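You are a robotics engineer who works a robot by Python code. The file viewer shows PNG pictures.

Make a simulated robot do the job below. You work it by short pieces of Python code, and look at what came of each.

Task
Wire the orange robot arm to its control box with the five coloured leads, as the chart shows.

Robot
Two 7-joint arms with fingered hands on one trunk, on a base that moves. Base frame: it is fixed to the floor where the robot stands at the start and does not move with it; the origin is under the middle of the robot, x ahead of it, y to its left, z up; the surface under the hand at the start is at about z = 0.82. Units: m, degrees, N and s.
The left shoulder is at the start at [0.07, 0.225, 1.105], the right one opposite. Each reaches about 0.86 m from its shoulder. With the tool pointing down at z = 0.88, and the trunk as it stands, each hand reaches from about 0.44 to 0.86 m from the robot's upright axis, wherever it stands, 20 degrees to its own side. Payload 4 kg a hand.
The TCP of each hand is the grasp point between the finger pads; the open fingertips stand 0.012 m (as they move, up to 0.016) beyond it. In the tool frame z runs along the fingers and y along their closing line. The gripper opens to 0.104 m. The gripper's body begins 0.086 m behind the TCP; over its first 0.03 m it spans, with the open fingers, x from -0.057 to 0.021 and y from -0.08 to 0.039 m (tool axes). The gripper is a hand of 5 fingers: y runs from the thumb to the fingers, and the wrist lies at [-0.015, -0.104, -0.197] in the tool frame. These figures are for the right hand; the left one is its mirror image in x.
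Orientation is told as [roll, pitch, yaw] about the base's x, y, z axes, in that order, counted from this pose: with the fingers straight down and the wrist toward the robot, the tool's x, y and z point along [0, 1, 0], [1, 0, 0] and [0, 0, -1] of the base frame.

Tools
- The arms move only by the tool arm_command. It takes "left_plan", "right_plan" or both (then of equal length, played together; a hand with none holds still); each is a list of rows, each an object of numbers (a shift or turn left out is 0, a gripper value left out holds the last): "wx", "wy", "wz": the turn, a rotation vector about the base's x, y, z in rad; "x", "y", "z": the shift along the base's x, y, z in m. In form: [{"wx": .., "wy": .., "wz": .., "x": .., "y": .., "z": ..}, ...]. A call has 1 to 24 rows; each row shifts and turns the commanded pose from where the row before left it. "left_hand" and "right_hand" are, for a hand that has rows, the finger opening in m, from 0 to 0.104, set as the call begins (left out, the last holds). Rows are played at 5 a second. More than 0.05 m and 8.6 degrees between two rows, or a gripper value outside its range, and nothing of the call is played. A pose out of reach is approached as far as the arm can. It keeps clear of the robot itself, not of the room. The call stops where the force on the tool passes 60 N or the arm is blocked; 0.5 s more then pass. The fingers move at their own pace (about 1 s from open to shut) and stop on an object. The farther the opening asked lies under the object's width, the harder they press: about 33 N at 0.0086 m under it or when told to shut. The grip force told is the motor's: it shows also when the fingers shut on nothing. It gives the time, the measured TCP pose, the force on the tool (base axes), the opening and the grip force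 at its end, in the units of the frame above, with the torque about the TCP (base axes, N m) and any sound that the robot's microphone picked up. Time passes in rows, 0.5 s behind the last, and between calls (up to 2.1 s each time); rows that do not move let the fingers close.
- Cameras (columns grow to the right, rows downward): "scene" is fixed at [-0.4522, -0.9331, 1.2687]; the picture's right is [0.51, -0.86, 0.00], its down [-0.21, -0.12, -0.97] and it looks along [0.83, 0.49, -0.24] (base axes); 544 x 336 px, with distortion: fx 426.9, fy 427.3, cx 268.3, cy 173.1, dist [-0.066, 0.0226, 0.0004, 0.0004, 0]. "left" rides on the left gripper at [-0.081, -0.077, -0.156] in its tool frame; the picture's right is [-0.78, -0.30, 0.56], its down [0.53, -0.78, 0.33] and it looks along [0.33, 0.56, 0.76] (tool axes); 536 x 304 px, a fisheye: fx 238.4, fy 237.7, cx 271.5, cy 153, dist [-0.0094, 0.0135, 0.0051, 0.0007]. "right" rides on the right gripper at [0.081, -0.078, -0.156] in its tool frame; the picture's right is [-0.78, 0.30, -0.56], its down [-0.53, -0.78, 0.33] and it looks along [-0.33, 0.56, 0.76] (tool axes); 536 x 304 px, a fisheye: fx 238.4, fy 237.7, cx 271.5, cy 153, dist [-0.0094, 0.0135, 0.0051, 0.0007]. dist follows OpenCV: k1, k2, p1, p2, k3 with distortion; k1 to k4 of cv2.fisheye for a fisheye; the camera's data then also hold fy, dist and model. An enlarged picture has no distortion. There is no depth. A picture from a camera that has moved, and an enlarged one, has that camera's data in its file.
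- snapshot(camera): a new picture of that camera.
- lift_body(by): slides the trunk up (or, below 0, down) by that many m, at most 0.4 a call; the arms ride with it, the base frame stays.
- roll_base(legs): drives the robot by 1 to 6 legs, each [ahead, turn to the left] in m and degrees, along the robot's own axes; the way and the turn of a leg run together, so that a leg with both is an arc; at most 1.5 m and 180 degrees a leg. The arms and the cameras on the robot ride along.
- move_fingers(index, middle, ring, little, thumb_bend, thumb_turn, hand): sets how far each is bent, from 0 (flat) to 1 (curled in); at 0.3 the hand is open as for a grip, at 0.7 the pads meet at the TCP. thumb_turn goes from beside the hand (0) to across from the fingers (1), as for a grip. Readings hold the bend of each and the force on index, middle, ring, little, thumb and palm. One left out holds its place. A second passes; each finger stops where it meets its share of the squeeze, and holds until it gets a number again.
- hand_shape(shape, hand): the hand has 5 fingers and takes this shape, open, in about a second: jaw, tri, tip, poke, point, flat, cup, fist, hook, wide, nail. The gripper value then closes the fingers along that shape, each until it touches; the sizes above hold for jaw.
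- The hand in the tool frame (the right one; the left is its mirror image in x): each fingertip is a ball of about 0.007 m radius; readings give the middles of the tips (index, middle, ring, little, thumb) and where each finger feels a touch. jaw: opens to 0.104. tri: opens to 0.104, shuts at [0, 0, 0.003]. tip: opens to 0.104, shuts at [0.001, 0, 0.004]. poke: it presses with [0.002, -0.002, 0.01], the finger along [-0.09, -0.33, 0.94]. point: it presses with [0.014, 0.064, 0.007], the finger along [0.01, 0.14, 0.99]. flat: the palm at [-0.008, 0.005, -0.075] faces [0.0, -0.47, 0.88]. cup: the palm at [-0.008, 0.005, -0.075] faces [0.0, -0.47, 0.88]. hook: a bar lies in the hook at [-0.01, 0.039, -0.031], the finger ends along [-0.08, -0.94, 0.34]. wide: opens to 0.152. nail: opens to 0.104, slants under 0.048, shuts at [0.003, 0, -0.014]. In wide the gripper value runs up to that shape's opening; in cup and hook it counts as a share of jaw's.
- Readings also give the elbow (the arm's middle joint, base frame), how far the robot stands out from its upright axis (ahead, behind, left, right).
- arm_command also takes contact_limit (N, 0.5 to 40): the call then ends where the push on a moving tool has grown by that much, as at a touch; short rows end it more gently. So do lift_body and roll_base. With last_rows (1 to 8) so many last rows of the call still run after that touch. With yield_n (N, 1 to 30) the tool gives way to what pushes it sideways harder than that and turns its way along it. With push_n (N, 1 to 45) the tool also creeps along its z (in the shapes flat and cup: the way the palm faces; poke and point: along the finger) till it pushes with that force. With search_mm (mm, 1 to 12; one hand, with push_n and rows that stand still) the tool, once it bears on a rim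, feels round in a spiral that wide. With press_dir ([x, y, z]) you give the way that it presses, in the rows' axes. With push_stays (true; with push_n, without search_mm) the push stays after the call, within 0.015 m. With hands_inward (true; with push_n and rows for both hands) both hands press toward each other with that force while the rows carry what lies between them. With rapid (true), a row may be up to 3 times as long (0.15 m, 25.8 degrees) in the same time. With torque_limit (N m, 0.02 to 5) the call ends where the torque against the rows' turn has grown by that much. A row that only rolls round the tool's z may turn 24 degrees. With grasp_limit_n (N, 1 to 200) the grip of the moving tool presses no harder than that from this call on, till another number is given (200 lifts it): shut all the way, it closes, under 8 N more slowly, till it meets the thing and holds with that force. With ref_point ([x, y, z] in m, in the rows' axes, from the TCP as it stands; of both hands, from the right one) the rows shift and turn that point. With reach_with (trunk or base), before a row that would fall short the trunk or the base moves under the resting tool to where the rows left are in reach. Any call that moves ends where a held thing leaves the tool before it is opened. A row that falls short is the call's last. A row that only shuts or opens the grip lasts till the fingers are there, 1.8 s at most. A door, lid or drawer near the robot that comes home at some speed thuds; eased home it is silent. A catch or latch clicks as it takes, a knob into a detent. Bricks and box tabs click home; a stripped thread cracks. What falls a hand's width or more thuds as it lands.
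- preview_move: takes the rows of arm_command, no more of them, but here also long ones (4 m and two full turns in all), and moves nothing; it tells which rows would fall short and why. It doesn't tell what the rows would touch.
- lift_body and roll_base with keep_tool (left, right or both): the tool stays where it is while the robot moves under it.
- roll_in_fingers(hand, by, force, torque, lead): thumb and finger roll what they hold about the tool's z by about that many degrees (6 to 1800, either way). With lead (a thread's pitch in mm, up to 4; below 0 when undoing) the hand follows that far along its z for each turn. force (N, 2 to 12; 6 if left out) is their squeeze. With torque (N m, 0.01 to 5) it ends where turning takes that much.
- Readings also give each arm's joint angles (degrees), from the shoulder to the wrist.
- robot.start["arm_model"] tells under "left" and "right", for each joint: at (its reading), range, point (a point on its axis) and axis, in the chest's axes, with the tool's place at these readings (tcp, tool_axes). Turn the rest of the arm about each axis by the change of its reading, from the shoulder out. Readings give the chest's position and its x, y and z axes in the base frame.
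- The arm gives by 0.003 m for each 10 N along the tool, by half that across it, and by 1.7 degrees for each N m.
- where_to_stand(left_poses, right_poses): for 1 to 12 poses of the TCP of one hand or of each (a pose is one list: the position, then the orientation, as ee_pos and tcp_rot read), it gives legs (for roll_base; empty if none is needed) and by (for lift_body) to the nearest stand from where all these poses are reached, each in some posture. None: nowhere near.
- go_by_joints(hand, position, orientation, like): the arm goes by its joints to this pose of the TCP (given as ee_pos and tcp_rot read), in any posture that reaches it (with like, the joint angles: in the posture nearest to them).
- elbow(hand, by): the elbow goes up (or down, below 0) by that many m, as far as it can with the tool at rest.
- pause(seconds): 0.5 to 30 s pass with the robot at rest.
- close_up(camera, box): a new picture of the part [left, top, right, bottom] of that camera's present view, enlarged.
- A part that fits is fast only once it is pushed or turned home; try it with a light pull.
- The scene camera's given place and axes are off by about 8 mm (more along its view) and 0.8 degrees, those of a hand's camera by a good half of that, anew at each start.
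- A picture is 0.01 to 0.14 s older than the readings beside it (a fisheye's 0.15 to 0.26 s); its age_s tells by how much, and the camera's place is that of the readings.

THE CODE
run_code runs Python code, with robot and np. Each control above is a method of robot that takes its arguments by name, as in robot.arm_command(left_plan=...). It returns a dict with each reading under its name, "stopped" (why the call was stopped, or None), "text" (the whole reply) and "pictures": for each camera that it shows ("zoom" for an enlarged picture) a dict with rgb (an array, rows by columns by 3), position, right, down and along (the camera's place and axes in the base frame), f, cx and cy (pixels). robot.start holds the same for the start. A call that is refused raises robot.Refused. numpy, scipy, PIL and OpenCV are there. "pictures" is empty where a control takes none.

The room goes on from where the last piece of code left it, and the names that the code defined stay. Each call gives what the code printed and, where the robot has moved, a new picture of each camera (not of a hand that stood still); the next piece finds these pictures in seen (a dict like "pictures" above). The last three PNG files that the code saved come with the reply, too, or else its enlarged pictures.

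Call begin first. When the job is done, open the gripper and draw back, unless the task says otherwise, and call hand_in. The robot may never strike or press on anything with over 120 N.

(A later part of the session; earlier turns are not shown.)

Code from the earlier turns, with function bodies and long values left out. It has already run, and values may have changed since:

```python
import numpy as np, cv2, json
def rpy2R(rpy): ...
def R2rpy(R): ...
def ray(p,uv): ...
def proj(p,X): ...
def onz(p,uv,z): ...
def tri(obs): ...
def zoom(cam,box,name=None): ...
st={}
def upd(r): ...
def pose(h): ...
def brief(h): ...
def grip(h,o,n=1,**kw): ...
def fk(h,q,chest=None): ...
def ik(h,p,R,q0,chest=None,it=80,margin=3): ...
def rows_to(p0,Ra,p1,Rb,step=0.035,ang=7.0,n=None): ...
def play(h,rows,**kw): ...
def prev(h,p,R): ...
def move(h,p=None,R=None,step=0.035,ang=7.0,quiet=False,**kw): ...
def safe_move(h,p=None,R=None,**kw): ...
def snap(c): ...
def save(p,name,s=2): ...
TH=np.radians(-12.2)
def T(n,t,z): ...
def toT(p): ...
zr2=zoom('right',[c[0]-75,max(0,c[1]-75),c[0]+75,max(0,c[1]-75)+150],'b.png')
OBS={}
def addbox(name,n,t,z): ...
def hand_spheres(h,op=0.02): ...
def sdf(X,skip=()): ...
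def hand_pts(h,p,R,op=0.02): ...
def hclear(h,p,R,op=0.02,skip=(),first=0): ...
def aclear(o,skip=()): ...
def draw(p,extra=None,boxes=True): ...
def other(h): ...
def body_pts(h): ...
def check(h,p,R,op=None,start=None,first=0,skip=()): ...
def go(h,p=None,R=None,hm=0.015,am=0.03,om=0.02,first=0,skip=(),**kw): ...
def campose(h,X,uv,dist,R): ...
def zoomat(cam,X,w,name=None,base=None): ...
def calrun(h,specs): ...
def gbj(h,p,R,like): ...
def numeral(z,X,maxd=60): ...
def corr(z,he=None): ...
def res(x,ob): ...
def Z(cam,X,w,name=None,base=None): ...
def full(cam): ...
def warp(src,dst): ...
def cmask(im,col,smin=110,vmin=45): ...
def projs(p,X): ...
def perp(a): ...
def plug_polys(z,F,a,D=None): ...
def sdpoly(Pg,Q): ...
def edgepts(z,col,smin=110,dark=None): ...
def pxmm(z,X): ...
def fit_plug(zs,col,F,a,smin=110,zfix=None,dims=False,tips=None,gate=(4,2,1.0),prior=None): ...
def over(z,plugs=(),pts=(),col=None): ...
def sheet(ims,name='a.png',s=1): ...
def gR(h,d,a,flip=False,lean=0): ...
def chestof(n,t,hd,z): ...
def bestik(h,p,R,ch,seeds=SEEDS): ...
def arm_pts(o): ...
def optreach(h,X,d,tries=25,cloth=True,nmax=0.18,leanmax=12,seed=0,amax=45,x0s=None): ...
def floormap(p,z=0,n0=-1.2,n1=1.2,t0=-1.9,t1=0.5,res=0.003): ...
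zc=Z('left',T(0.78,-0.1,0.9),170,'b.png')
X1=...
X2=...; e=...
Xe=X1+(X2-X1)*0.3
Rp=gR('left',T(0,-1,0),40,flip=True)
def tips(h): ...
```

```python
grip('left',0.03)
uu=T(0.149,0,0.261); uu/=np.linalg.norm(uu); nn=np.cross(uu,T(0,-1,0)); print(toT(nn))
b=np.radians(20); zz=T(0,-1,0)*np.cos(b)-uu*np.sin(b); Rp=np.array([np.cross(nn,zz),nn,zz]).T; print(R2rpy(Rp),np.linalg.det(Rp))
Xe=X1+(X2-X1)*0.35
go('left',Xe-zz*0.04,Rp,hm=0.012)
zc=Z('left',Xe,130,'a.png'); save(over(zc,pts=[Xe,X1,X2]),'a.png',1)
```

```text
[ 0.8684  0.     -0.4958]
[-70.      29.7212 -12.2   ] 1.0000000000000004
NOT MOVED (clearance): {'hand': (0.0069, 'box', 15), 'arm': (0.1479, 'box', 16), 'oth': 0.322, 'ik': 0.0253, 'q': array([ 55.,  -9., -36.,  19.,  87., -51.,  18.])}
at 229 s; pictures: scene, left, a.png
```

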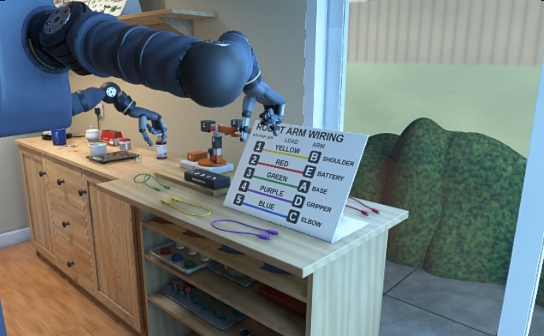

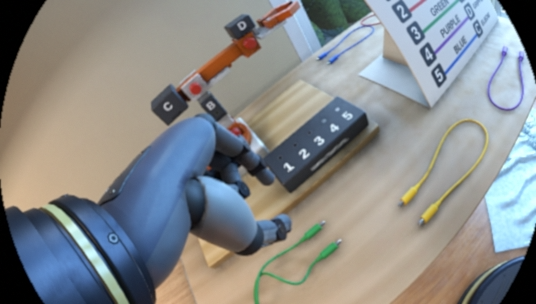

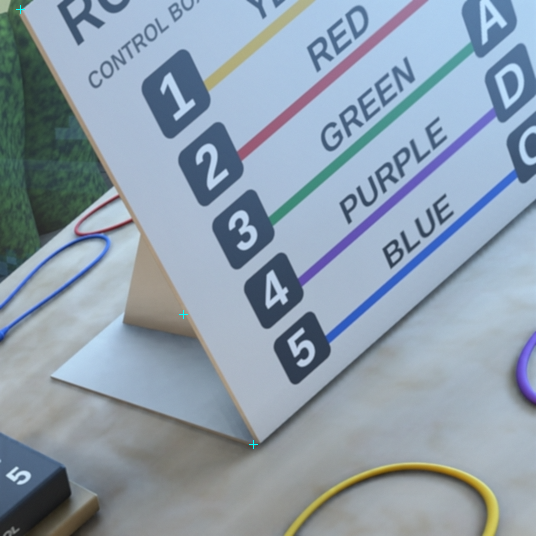

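```python
go('left',[0.48,0.25,1.1],rpy2R([0,0,-10]))
q,e=ik('right',np.array([0.45,-0.28,1.17]),rpy2R([0,0,10]),st['left_joint angles']); print(q,e)
go('right',[0.43,-0.33,1.19],rpy2R([0,0,10]))
gbj('right',[0.45,-0.28,1.17],rpy2R([0,0,10]),q)
def basepose():
    x,y,h=st['robot x, y, heading']; return toT([x,y,0])[:2],h-np.degrees(TH)
def drive_to(n,t,hd,back=False):
    b,h=basepose(); d=np.array([n,t])-b; L=np.linalg.norm(d); legs=[]
    wrap=lambda a:(a+180)%360-180
    if L>0.01:
        a=np.degrees(np.arctan2(d[1],d[0]))
        if back: a=wrap(a+180); L=-L
        legs=[[0,wrap(a-h)],[L,0]]; h=a
    legs.append([0,wrap(hd-h)]); legs=[[float(a),float(b)] for a,b in legs if abs(a)>1e-3 or abs(b)>0.3]
    r=upd(robot.roll_base(legs=legs)); print(legs,r['stopped'],basepose(),st['stands out']); return r
drive_to(0.07,0.10,0)
upd(robot.lift_body(by=-0.08)); print(st['chest position']); brief('left'); brief('right')
```

```text
left at [0.4775 0.2493 1.1006] [-0.1  0.  -9.9] err 0.0027 0.1 F [0.0, -0.2, 0.0] q [34.5, 55.7, -25.8, 128.6, 51.0, -88.3, 37.2]
[ 39.277   62.4911 -17.0249 131.6386  64.8356 -94.2     36.7276] 0.00016829097370847572
right at [ 0.4305 -0.3304  1.1899] [ 0.1  0.2 10.3] err 0.0006 0.4 F [-0.6, 0.7, -0.3] q [-27.1, 91.5, 43.3, 130.5, 81.9, -70.1, 33.9]
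gbj None [0.4498, -0.2808, 1.1706] [-0.1, 0.1, 10.1] [39.2, 62.7, -16.9, 131.7, 65.0, -94.2, 36.6]
[[0.0, 42.49527542716237], [0.1250386437090047, 0.0], [0.0, -54.99527542716237]] None (array([0.072 , 0.1045]), np.float64(-0.3000000000000007)) [0.524, 0.27, 0.575, 0.596]
[0.0925, 0.0851, 1.229]
left p [0.614, 0.2272, 1.021] r [-0.3, 0.1, -22.8] F [-0.2, -1.0, 0.7] op 0.0282 gf 0.1 ff [0.1, 0.0, 0.1, 0.1, 0.0, 0.1] stop None
right p [0.4737, -0.2856, 1.0893] r [0.1, 0.0, -2.1] F [0.0, 0.4, -0.3] op 0.0965 gf 0.1 ff [0.0, 0.1, 0.0, 0.0, 0.0, 0.0] stop None
at 247 s; pictures: scene, right, left
```

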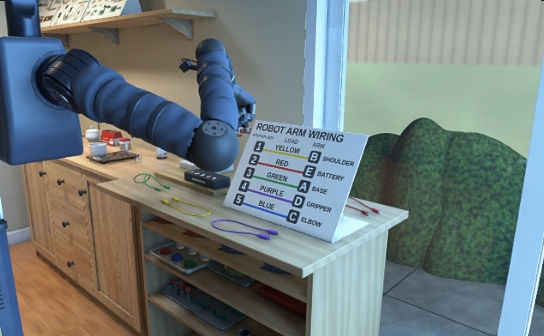

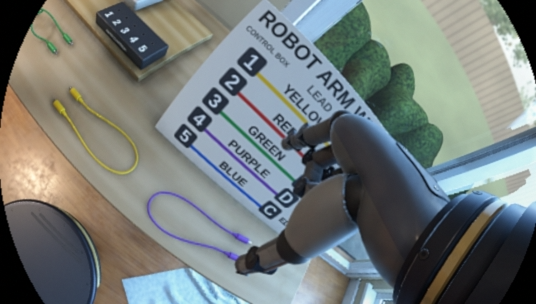

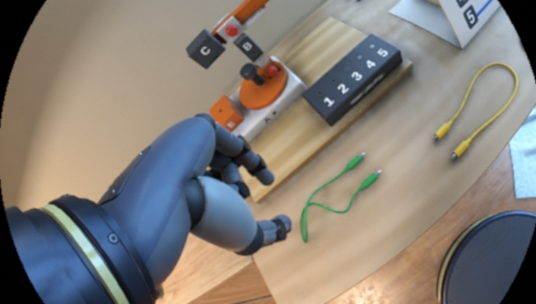

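```python
b=np.radians(35); zz=T(0,-1,0)*np.cos(b)-uu*np.sin(b); Rp=np.array([np.cross(nn,zz),nn,zz]).T
Xe=X1+(X2-X1)*0.42
print(check('left',Xe-zz*0.04,Rp))
go('left',Xe-zz*0.04,Rp,hm=0.012)
upd(robot.pause(seconds=0.5))
zc=Z('left',Xe,130); zd=Z('right',Xe,110); sheet([over(zc,pts=[Xe,X1,X2,pose('left')[0]]),over(zd,pts=[Xe,X1,X2,pose('left')[0]])])
```

```text
{'hand': (0.0185, 'chart', 5), 'arm': (0.1389, 'toparm', 16), 'oth': 0.232, 'ik': 0.0, 'q': array([ 46.,   2., -32.,  70.,  51., -70.,  62.])}
left at [ 0.6832 -0.1304  0.9486] [-54.8  29.8 -12.3] err 0.0016 0.3 F [-0.4, -0.7, 0.2] q [46.6, 4.2, -34.6, 69.7, 53.5, -68.8, 63.0]
at 256 s; pictures: scene, left, a.png
```

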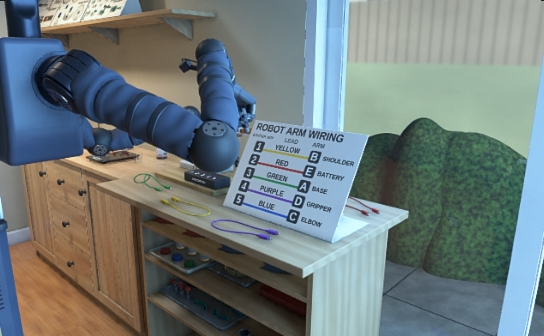

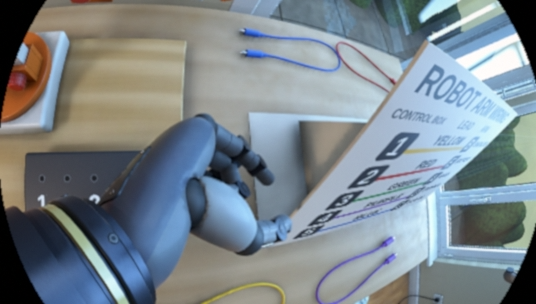

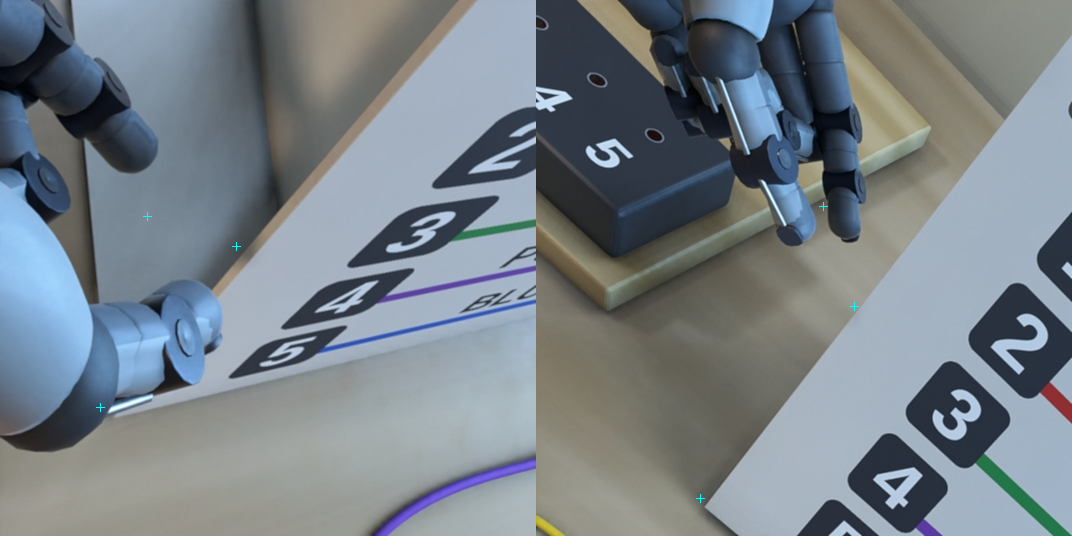

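```python
sc0=Z('scene',T(0.69,-0.4,0.95),100)
move('left',Xe+zz*0.02,Rp,contact_limit=3); brief('left')
p0=pose('left')[0]
for k in range(7):
    r=play('left',rows_to(p0,Rp,p0+T(-0.004,0,0),Rp,n=2),contact_limit=5)
    upd(robot.pause(seconds=0.5)); print(toT(pose('left')[0]),st['left_mean force'],tips('left'))
    if r['stopped']: break
sc1=Z('scene',T(0.69,-0.4,0.95),100)
zd2=Z('right',Xe,110); sheet([zd['rgb']//2+zd2['rgb']//2,sc0['rgb']//2+sc1['rgb']//2])
```

```text
left at [ 0.6532 -0.1742  0.921 ] [-55.4  29.7 -12.6] err 0.0025 0.4 F [-0.3, 0.0, 0.0] q [43.9, -0.7, -37.3, 67.6, 49.2, -63.9, 64.9]
left p [0.6532, -0.1742, 0.921] r [-55.4, 29.7, -12.6] F [-0.3, 0.0, 0.0] op 0.0282 gf 0.0 ff [0.1, 0.1, 0.1, 0.0, 0.1, 0.0] stop None
[ 0.6727 -0.0325  0.9207] [-0.08, -0.04, -0.24] op 0.0282 gf 0.1 idx [-0.0003  0.0205  0.0039] th [ 0.0002 -0.0231  0.0032] ff [0.0, 0.0, 0.1, 0.0, 0.0, 0.1]
[ 0.6689 -0.0322  0.92  ] [-0.07, -0.11, 0.14] op 0.0282 gf 0.1 idx [-0.0003  0.0205  0.0039] th [ 0.0002 -0.0231  0.0032] ff [0.0, 0.0, 0.1, 0.1, 0.0, 0.0]
[ 0.6644 -0.0334  0.9214] [0.02, -0.04, -0.11] op 0.0282 gf 0.2 idx [-0.0003  0.0205  0.0039] th [ 0.0002 -0.0231  0.0032] ff [0.0, 0.0, 0.1, 0.0, 0.1, 0.1]
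[ 0.6587 -0.0333  0.9205] [-0.11, -0.05, -0.03] op 0.0283 gf 0.1 idx [0.0001 0.0225 0.0037] th [ 0.0002 -0.0231  0.0032] ff [0.2, 0.0, 0.0, 0.0, 0.0, 0.0]
[ 0.6556 -0.0335  0.92  ] [0.54, -0.13, 0.04] op 0.0323 gf 0.0 idx [0.0005 0.022  0.0033] th [ 0.0002 -0.0231  0.0032] ff [0.6, 0.0, 0.0, 0.1, 0.0, 0.0]
[ 0.6521 -0.0328  0.9209] [0.03, -0.48, -0.63] op 0.0307 gf 0.0 idx [-0.0003  0.0215  0.0041] th [ 0.0002 -0.0231  0.0032] ff [0.5, 0.1, 0.0, 0.0, 0.1, 0.0]
[ 0.648  -0.0337  0.9214] [0.32, -0.03, -0.4] op 0.0289 gf 0.1 idx [0.0007 0.0215 0.004 ] th [ 0.0002 -0.0231  0.0032] ff [0.8, 0.1, 0.1, 0.0, 0.0, 0.1]
at 279 s; pictures: scene, left, a.png
```

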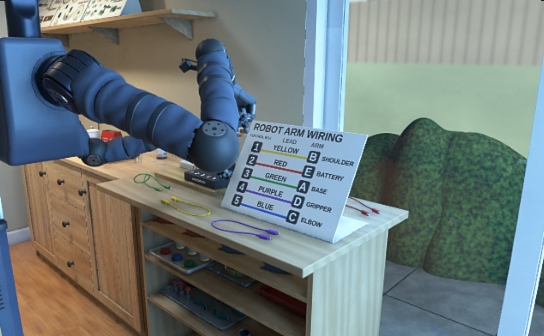

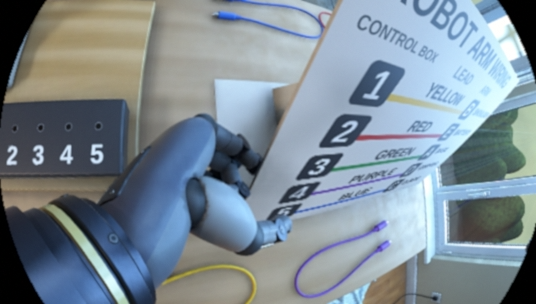

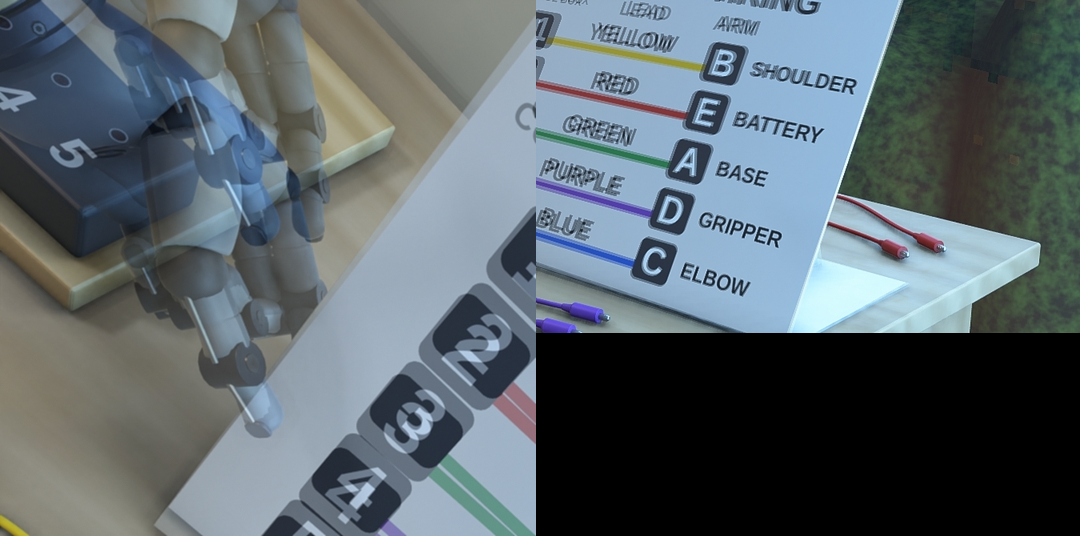

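```python
CH0=dict(scene=sc0,X1=X1,X2=X2)
p0=pose('left')[0]
move('left',p0+T(0.014,0,0),Rp,contact_limit=3,quiet=True)
move('left',pose('left')[0]-zz*0.06,Rp,quiet=True)
go('left',T(0.58,0.25,1.03),rpy2R([-10,0,-20]),hm=0.01)
go('left',T(0.52,0.62,1.08),rpy2R([0,-15,10]))
upd(robot.pause(seconds=0.5)); pa=full('left'); save(pa,'a.png')
go('left',T(0.42,0.7,1.12),rpy2R([0,-35,25]))
upd(robot.pause(seconds=0.5)); pb=full('left'); save(pb,'b.png')
save(floormap(pa,0.82,0.35,1.1,0.2,1.4,0.0015),'c.png',1)
```

```text
left at [0.6189 0.1202 1.0303] [ -9.8  -0.1 -20.1] err 0.0018 0.2 F [0.3, 0.5, 0.0] q [49.3, 44.3, -41.8, 123.3, 49.2, -88.2, 52.3]
left at [0.641  0.4968 1.0792] [  0.1 -14.9  10.1] err 0.0020 0.2 F [-0.5, 0.2, 0.6] q [31.1, 115.8, -44.9, 122.8, 50.6, -36.1, 71.5]
left at [0.5566 0.5961 1.1201] [ -0.2 -34.9  25.2] err 0.0020 0.2 F [0.1, -0.5, 0.2] q [63.6, 132.4, -80.5, 134.3, 9.9, -37.7, 99.1]
at 297 s; pictures: scene, left, a.png, b.png, c.png
```

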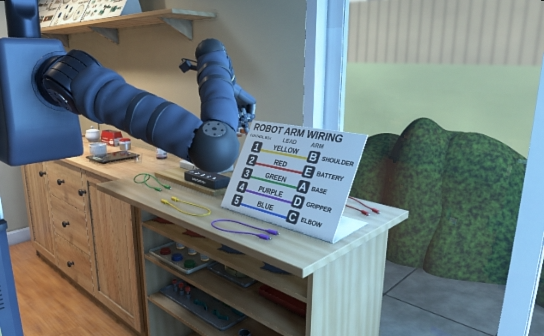

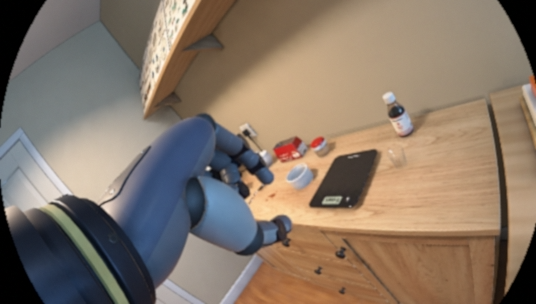

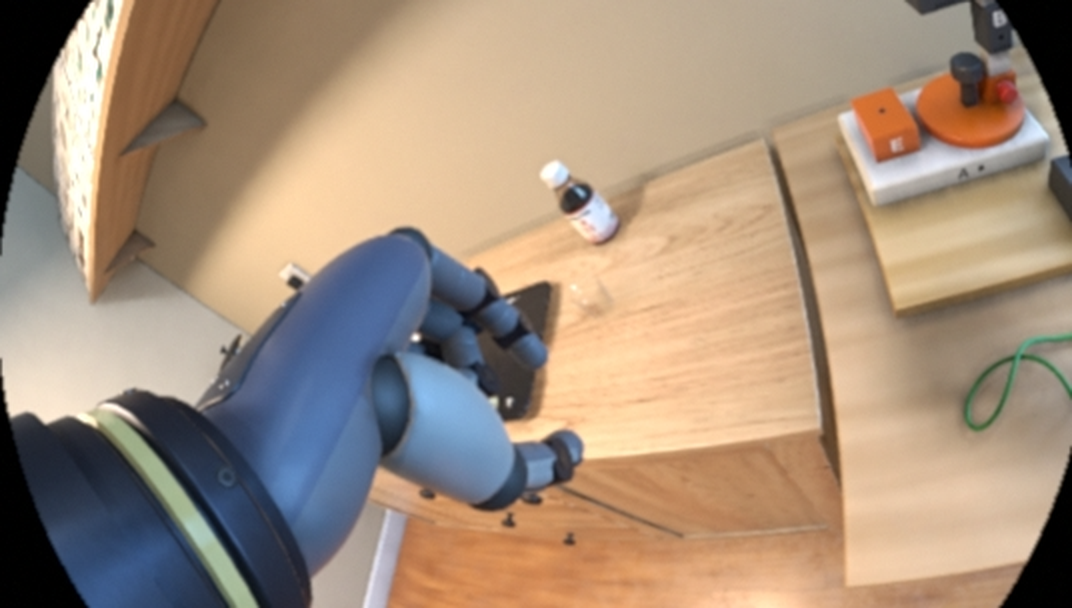

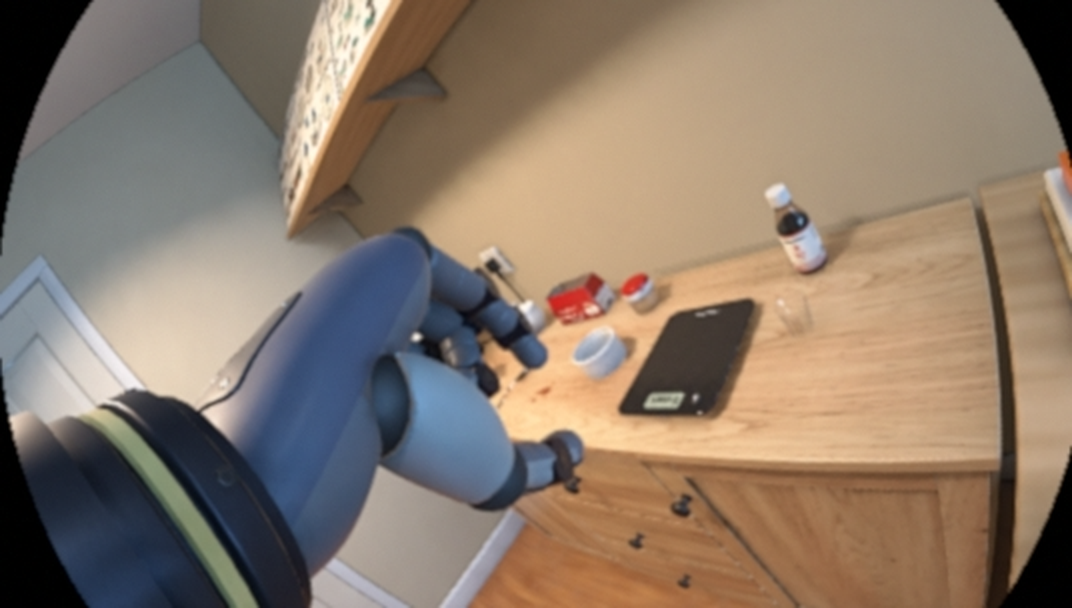

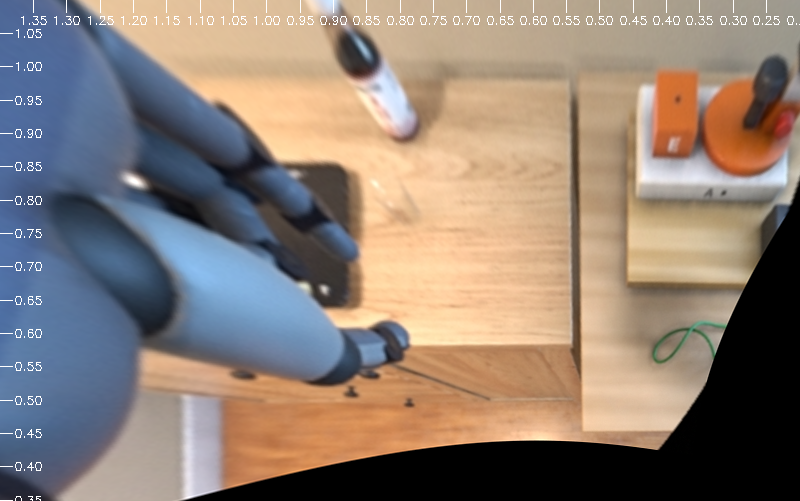

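```python
del OBS['shelf']; addbox('shelf',(0.75,1.03),(0.85,2),(1.35,1.9))
del OBS['bottle']; addbox('clutter',(0.6,1.0),(0.75,1.8),(0.82,0.97))
a_=np.array([0.606,0,0.82]); b_=np.array([0.76,0,1.088])
c,Rc_,hs=OBS['chart']; OBS['chart']=(c+T(-0.005,-0.004,0),Rc_,hs+[0.006,0,0])
go('left',T(0.42,0.52,1.15),rpy2R([0,-15,0]))
q,e=ik('left',T(0.45,0.48,1.12),rpy2R([0,-10,-25]),[35,50,-25,120,50,-80,30]); print(q,e)
gbj('left',T(0.45,0.48,1.12),rpy2R([0,-10,-25]),q)
ZT=0.820
def gpose(h,F,d,a,flip,back=0.014,lean=0):
    R=gR(h,d,a,flip,lean); C=F-d*back
    return C-R[:,2]*0.003,R
Fy=T(0.505,0.157,0.826); dy=T(0.02,1,0); dy/=np.linalg.norm(dy)
pg,Rg=gpose('right',Fy,dy,35,True); print(pg,R2rpy(Rg))
grip('right',0.05,grasp_limit_n=12); grip('right',0.024)
print(check('right',pg+[0,0,0.05],Rg))
go('right',pg+[0,0,0.05],Rg)
go('left',T(0.56,0.36,0.95),rpy2R([0,0,-45]))
upd(robot.pause(seconds=0.5))
za=Z('right',Fy-dy*0.013,80); zb=Z('left',Fy-dy*0.013+[0,0,0.02],80)
sheet([over(za,[(Fy,dy)]),over(zb,[(Fy,dy)])]); print(tips('right'))
```

```text
NOT MOVED: left hand would fall short: row 1 (row 1: joint 2, 4 at its end (1 is at the shoulder); short by 0.024 m and 4.0 degrees; the last pose is in reach with the trunk moved by -0.05 m; with reach_with the robot looks for a place from which the rows are in reach)
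[ -9.4722  58.6277  48.5979 136.7004  78.8889 -91.5921  12.5463] 6.763974821041055e-05
gbj None [0.5413, 0.3738, 1.12] [-0.1, -10.1, -25.1] [-19.8, 62.4, 54.6, 136.7, 81.1, -85.0, 13.6]
[0.5231 0.0314 0.8285] [ 35.       0.     -13.3458]
{'hand': (0.049, 'table', 0), 'arm': (0.1638, 'table', 12), 'oth': 0.291, 'ik': 0.0, 'q': array([ 15.,  21., -48., 121.,   9., -67.,  71.])}
right at [0.5215 0.0313 0.8785] [ 34.9   0.2 -13.6] err 0.0017 0.3 F [0.8, -0.1, 0.0] q [14.0, 20.0, -47.9, 121.0, 8.7, -67.4, 70.5]
left at [0.6232 0.2341 0.9496] [  0.1   0.2 -44.9] err 0.0007 0.2 F [-0.3, 0.0, -1.1] q [-52.3, 121.7, 25.6, 118.4, 66.2, -20.7, 38.3]
op 0.0239 gf 0.0 idx [0.0006 0.0192 0.0038] th [-0.0002 -0.0203  0.0029] ff [0.0, 0.0, 0.0, 0.1, 0.0, 0.0]
at 313 s; pictures: scene, right, left, a.png
```

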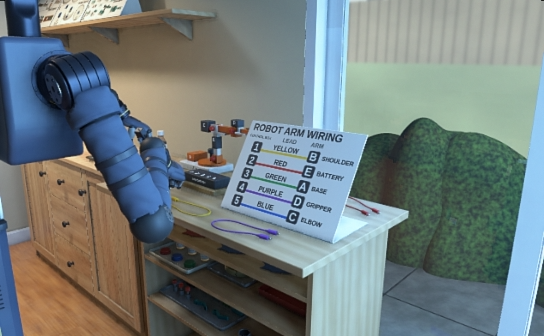

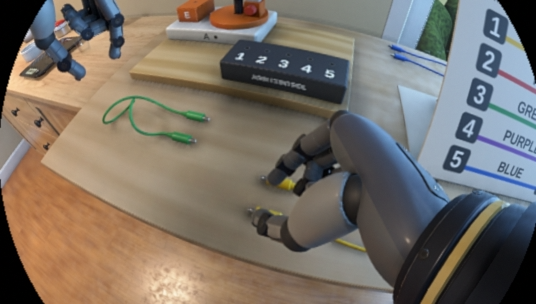

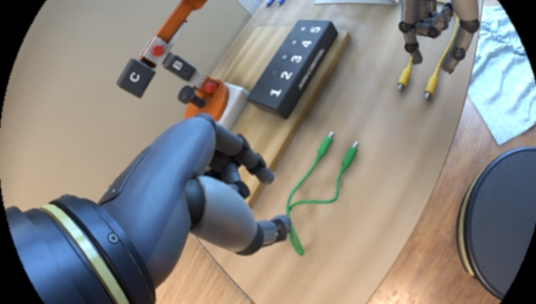

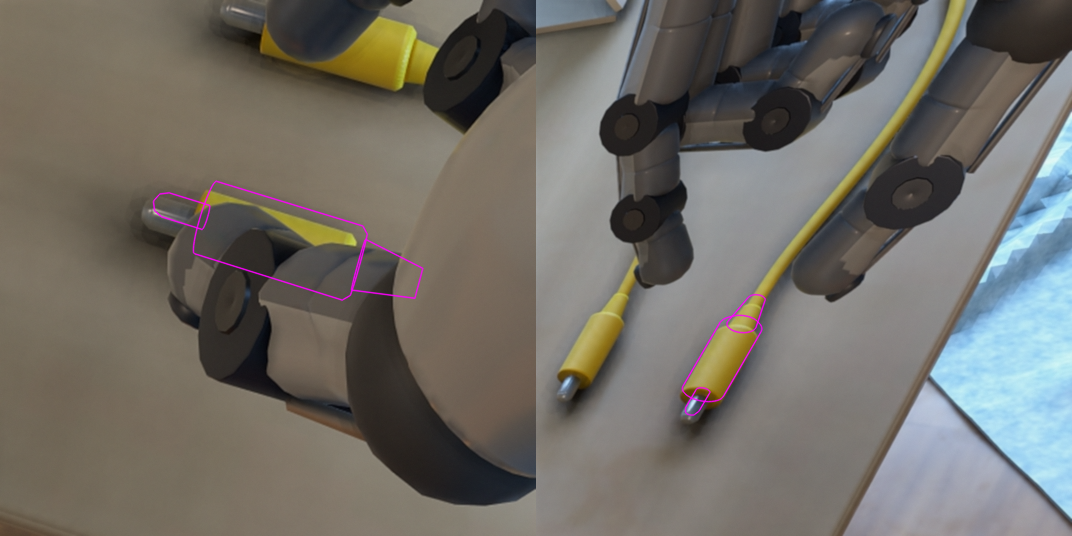

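```python
F,a,inf=fit_plug([za,zb],'yellow',Fy-[0,0,0.003],dy,smin=120,tips=[np.array([157,215]),np.array([692-536,413])],gate=(2,1.2,0.8)); print(toT(F),toT(a),inf)
sheet([over(za,[(F,a)]),over(zb,[(F,a)])],'b.png',0.7)
Fy=F.copy(); pg,Rg=gpose('right',Fy,dy,35,True)
move('right',pg+[0,0,0.012],Rg)
def creep(h,d,lim=2.0,step=0.002,**kw):
    p0,R=pose(h); return play(h,rows_to(p0,R,p0+np.array(d),R,step=step),contact_limit=lim,**kw)
r=creep('right',[0,0,-0.018],2.0,0.0015); brief('right'); print(pg); print(r['text'][-900:])
za=Z('right',Fy-dy*0.013,80); zb=Z('left',Fy-dy*0.013,60)
sheet([over(za,[(Fy,dy)]),over(zb,[(Fy,dy)])]); print(tips('right'))
```

```text
[0.5045 0.1584 0.822 ] [-0.0065  0.9993  0.0368] {'n': [103, 54], 'med': 0.105}
right at [0.5242 0.0327 0.8354] [ 34.9   0.  -13.4] err 0.0016 0.1 F [-0.9, 0.0, -0.5] q [11.3, 20.3, -49.0, 114.7, 6.2, -59.0, 70.4]
STOPPED stopped in row 4 (right hand): the force on the tool changed by as much as was asked; the commanded pose now lies on the row's line, as far along as the tool got
right p [0.5238, 0.0321, 0.8334] r [34.9, 0.0, -13.4] F [-0.6, -0.1, 1.0] op 0.0214 gf 0.1 ff [0.0, 0.1, 0.0, 0.0, 1.4, 0.0] stop stopped in row 4 (right hand): the force on the tool changed by as much as was asked; the commanded pose now lies on the row's line, as far along as the tool got
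[0.5229 0.0329 0.8244]

right_bend: [0.6, 0.93, 0.95, 0.96, 0.62, 1.0]
right_finger forces: [0.0, 0.1, 0.0, 0.0, 1.4, 0.0]
right_fingertips: [[0.0006, 0.0192, 0.0038], [-0.0091, -0.0043, -0.0472], [-0.0247, -0.0063, -0.0553], [-0.0371, -0.0075, -0.0625], [-0.0002, -0.0203, 0.0029]]
right_touch: [-, -, -, -, [-0.0047, -0.0205, 0.0121]]
right_joint angles: [11.1, 20.3, -49.0, 114.3, 6.0, -58.5, 70.4]
right_elbow: [0.1675, -0.2673, 0.9209]
right joints allow a turn about the tool's z of: [60.0, -340.0]
trunk travel left (down, up): [-0.725, 0.215]
robot x, y, heading: [0.0925, 0.0869, -12.4]
stands out: [0.541, 0.27, 0.583, 0.399]
chest position: [0.093, 0.0852, 1.2301]
chest axes: [[0.977, -0.2132, 0.0], [0.2132, 0.977, 0.0001], [-0.0001, -0.0001, 1.0]]
stopped in row 4 (right hand): the force on the tool changed by as much as was asked; the commanded pose now lies on the row's line, as far along as the tool got
op 0.0214 gf 0.1 idx [0.0006 0.0192 0.0038] th [-0.0002 -0.0203  0.0029] ff [0.0, 0.1, 0.0, 0.0, 1.4, 0.0]
at 315 s; pictures: scene, right, b.png, a.png
```

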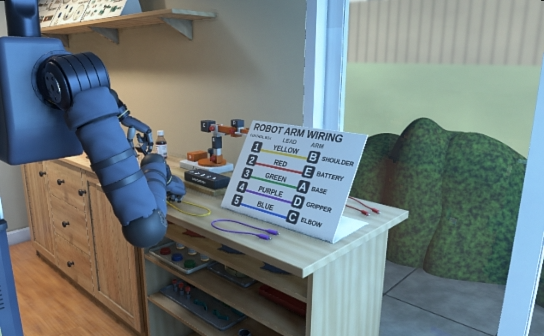

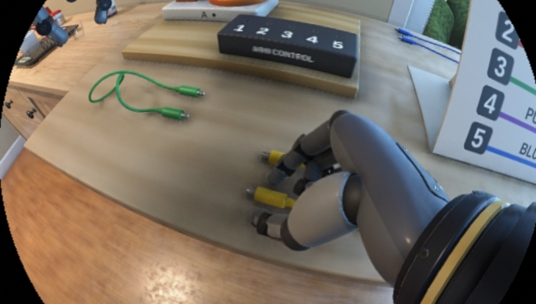

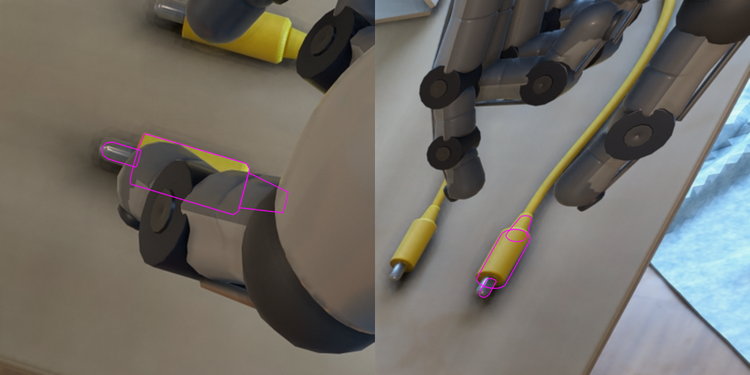

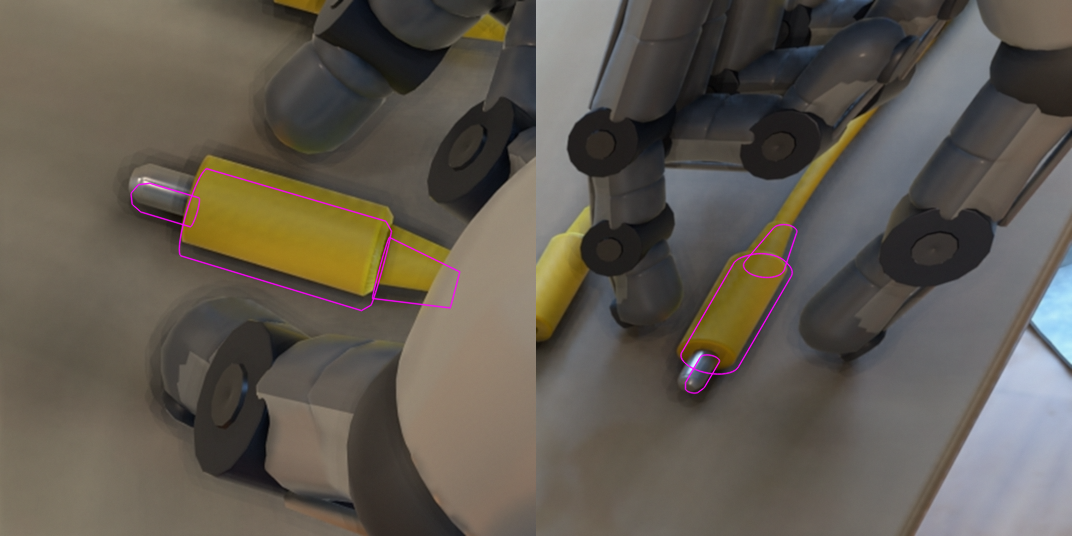

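```python
ZT=0.8205
r=grip('right',0.0,n=3,grasp_limit_n=6); print(tips('right'),st['right_touch'],st['right_wrist_force'])
upd(robot.pause(seconds=0.5)); print(tips('right'),st['right_touch'])
za=Z('right',Fy-dy*0.013,80); zb=Z('left',Fy-dy*0.013,60); sheet([za['rgb'],zb['rgb']],'a.png')
p0,R=pose('right'); play('right',rows_to(p0,R,p0+[0,0,0.016],R,step=0.004)); upd(robot.pause(seconds=0.5)); print(tips('right'),st['right_touch'])
za=Z('right',pose('right')[0],80); zb=Z('left',pose('right')[0],60); sheet([za['rgb'],zb['rgb']],'b.png')
```

```text
op 0.0047 gf 2.9 idx [0.0012 0.0098 0.0039] th [ 0.0001 -0.0115  0.0028] ff [3.4, 0.1, 0.0, 0.1, 3.8, 0.0] [[0.0004, 0.0049, 0.0049], None, None, None, [-0.0013, -0.007, 0.0072]] [-0.1, -0.2, 0.0]
op 0.0047 gf 3.5 idx [0.0012 0.0098 0.0039] th [ 0.0001 -0.0115  0.0028] ff [3.4, 0.1, 0.1, 0.0, 3.6, 0.0] [[-0.0003, 0.0049, 0.0057], None, None, None, [-0.0006, -0.0071, 0.006]]
op 0.0055 gf 3.0 idx [0.0012 0.0062 0.0024] th [ 0.0024 -0.0068  0.0021] ff [0.1, 0.0, 0.1, 0.0, 0.0, 0.0] [[-0.0004, 0.0047, 0.005], None, None, None, [-0.0013, -0.0057, 0.0059]]
at 319 s; pictures: scene, right, a.png, b.png
```

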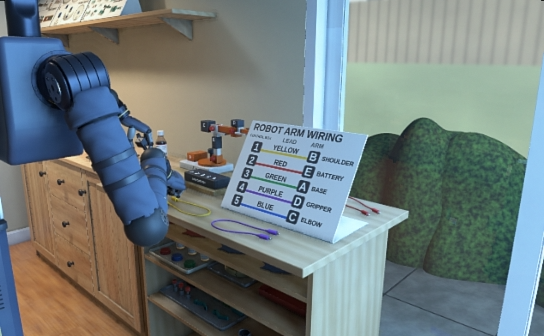

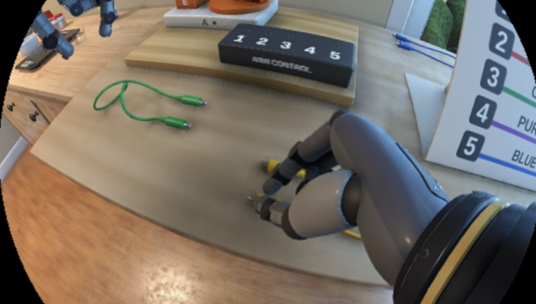

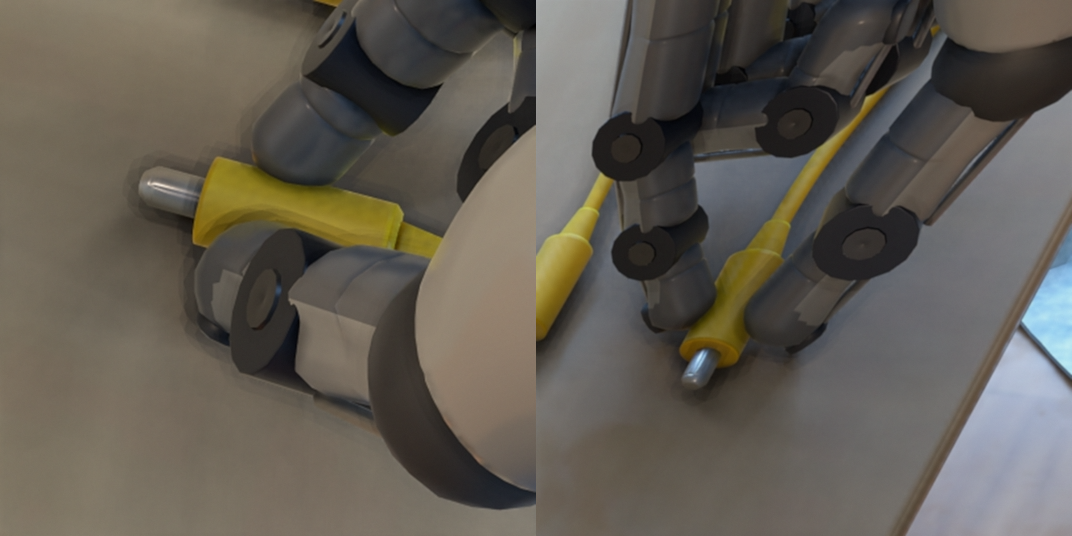

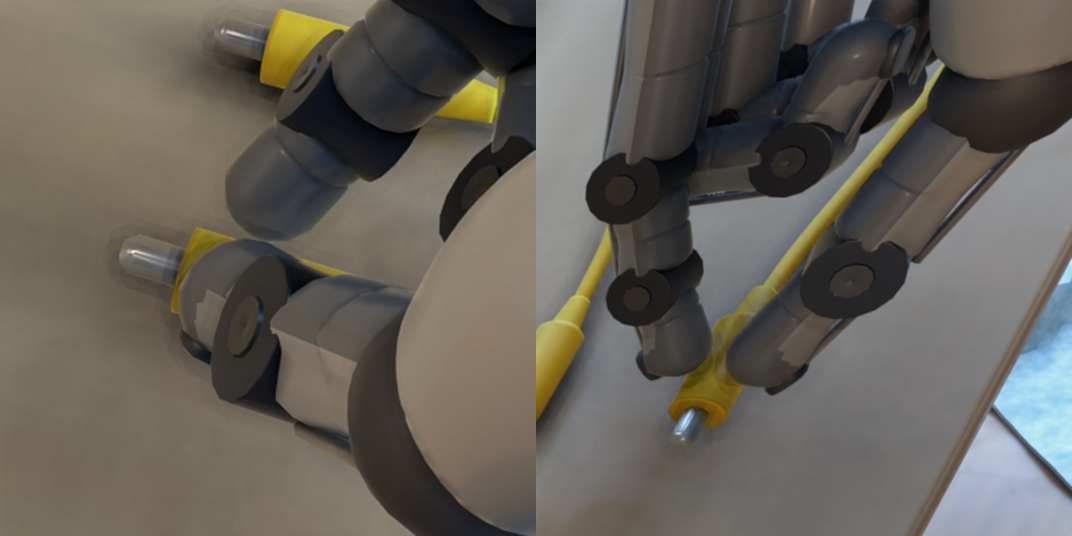

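```python
move('right',pose('right')[0]+[0,0,0.04])
upd(robot.hand_shape(shape='nail',hand='right')); grip('right',0.04,grasp_limit_n=6); grip('right',0.022); upd(robot.pause(seconds=0.5)); print(tips('right'))
NAIL={'right':np.array([0.003,0,-0.014]),'left':np.array([-0.003,0,-0.014])}
def gpose(h,F,d,a,flip,back=0.014,lean=0):
    R=gR(h,d,a,flip,lean); C=F-d*back
    return C-R@NAIL[h],R
Fy=T(0.5055,0.1575,ZT+0.006)
pg,Rg=gpose('right',Fy,dy,30,True)
move('right',pg+[0,0,0.014],Rg)
r=creep('right',[0,0,-0.018],2.0,0.0015); brief('right'); print(pg,st['right_touch'])
p,R=pose('right'); print([p+R@np.array(f) for f in st['right_fingertips']])
za=Z('right',Fy-dy*0.013,80); zb=Z('left',Fy-dy*0.013,60)
sheet([over(za,[(Fy,dy)]),over(zb,[(Fy,dy)])]); print(tips('right'))
```

```text
STOPPED stopped in row 1 (right hand): the held thing left the tool; the commanded pose is now the measured one
right at [0.523  0.0331 0.8488] [ 34.8   0.  -13.3] err 0.0402 0.1 F [-0.2, 0.3, -0.5] q [11.9, 20.2, -48.5, 116.4, 6.9, -61.3, 70.1]
op 0.0221 gf 0.0 idx [ 0.0025  0.0181 -0.0143] th [ 0.0021 -0.0196 -0.015 ] ff [0.0, 0.1, 0.0, 0.0, 0.0, 0.1]
right at [0.5266 0.0376 0.827 ] [ 30.2  -0.2 -13.5] err 0.0015 0.3 F [-0.7, -0.4, 0.2] q [12.3, 17.8, -50.5, 112.9, 2.8, -63.2, 69.2]
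STOPPED stopped in row 11 (right hand): the force on the tool changed by as much as was asked; the commanded pose now lies on the row's line, as far along as the tool got
right p [0.5252, 0.0369, 0.8143] r [30.2, -0.2, -13.6] F [0.3, -0.3, 1.3] op 0.0229 gf 0.1 ff [0.0, 0.2, 0.1, 0.0, 0.5, 0.1] stop stopped in row 11 (right hand): the force on the tool changed by as much as was asked; the commanded pose now lies on the row's line, as far along as the tool got
[0.5252 0.0378 0.8129] [None, None, None, None, [-0.002, -0.0207, -0.0072]]
[array([0.541 , 0.0282, 0.8271]), array([0.514 , 0.0076, 0.8499]), array([ 0.5067, -0.0087,  0.8491]), array([ 0.5023, -0.021 ,  0.8501]), array([0.5048, 0.036 , 0.8283])]
op 0.0229 gf 0.1 idx [ 0.0023  0.0175 -0.0134] th [ 0.0021 -0.0196 -0.015 ] ff [0.0, 0.2, 0.1, 0.0, 0.5, 0.1]
at 328 s; pictures: scene, right, a.png
```

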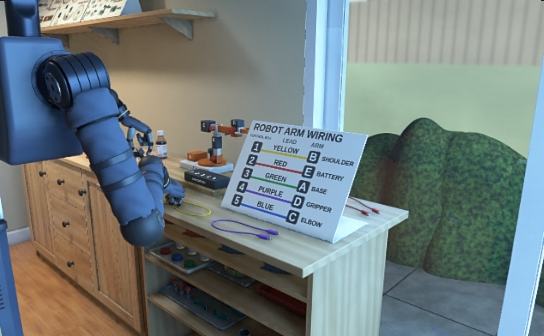

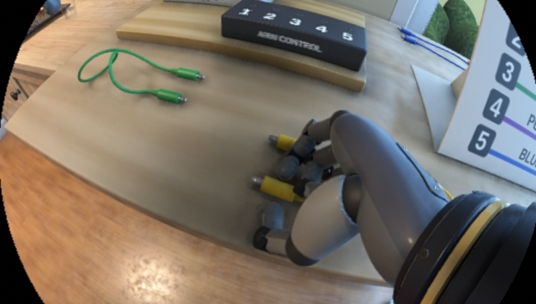

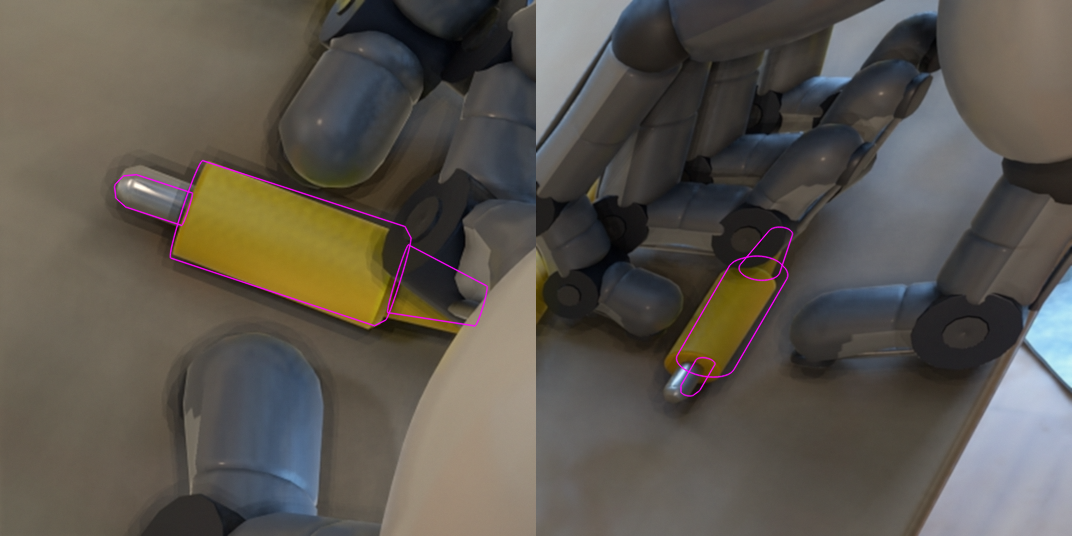

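```python
r=grip('right',0.0,n=3,grasp_limit_n=8); print(tips('right'),st['right_touch'],st['right_wrist_force'])
upd(robot.pause(seconds=0.5)); print(tips('right'),st['right_touch'])
def pinch(h):
    p,R=pose(h); return p+R@NAIL[h]
za=Z('right',Fy-dy*0.013,80); zb=Z('left',Fy-dy*0.013,60); sheet([za['rgb'],zb['rgb']],'a.png',0.7)
p0,R=pose('right'); play('right',rows_to(p0,R,p0+[0,0,0.03],R,step=0.005)); upd(robot.pause(seconds=0.5)); print(tips('right'),st['right_touch'])
za=Z('right',pinch('right'),80); zb=Z('left',pinch('right'),60); sheet([za['rgb'],zb['rgb']],'b.png')
```

```text
op 0.0054 gf 8.2 idx [ 0.0033  0.0082 -0.0131] th [ 0.0033 -0.013  -0.0146] ff [6.8, 0.0, 0.1, 0.0, 6.6, 0.1] [[0.0049, 0.004, -0.0121], None, None, None, [0.0022, -0.0078, -0.0124]] [-1.2, -0.1, 0.0]
op 0.0054 gf 8.0 idx [ 0.0033  0.0082 -0.0131] th [ 0.0033 -0.013  -0.0146] ff [6.8, 0.1, 0.0, 0.0, 6.6, 0.0] [[0.0046, 0.0039, -0.012], None, None, None, [0.0027, -0.0073, -0.0114]]
op 0.0053 gf 7.9 idx [ 0.0033  0.0082 -0.0131] th [ 0.0033 -0.013  -0.0146] ff [6.4, 0.0, 0.0, 0.1, 6.0, 0.1] [[0.0036, 0.0041, -0.0122], None, None, None, [0.0018, -0.0086, -0.0123]]
at 332 s; pictures: scene, right, a.png, b.png
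```

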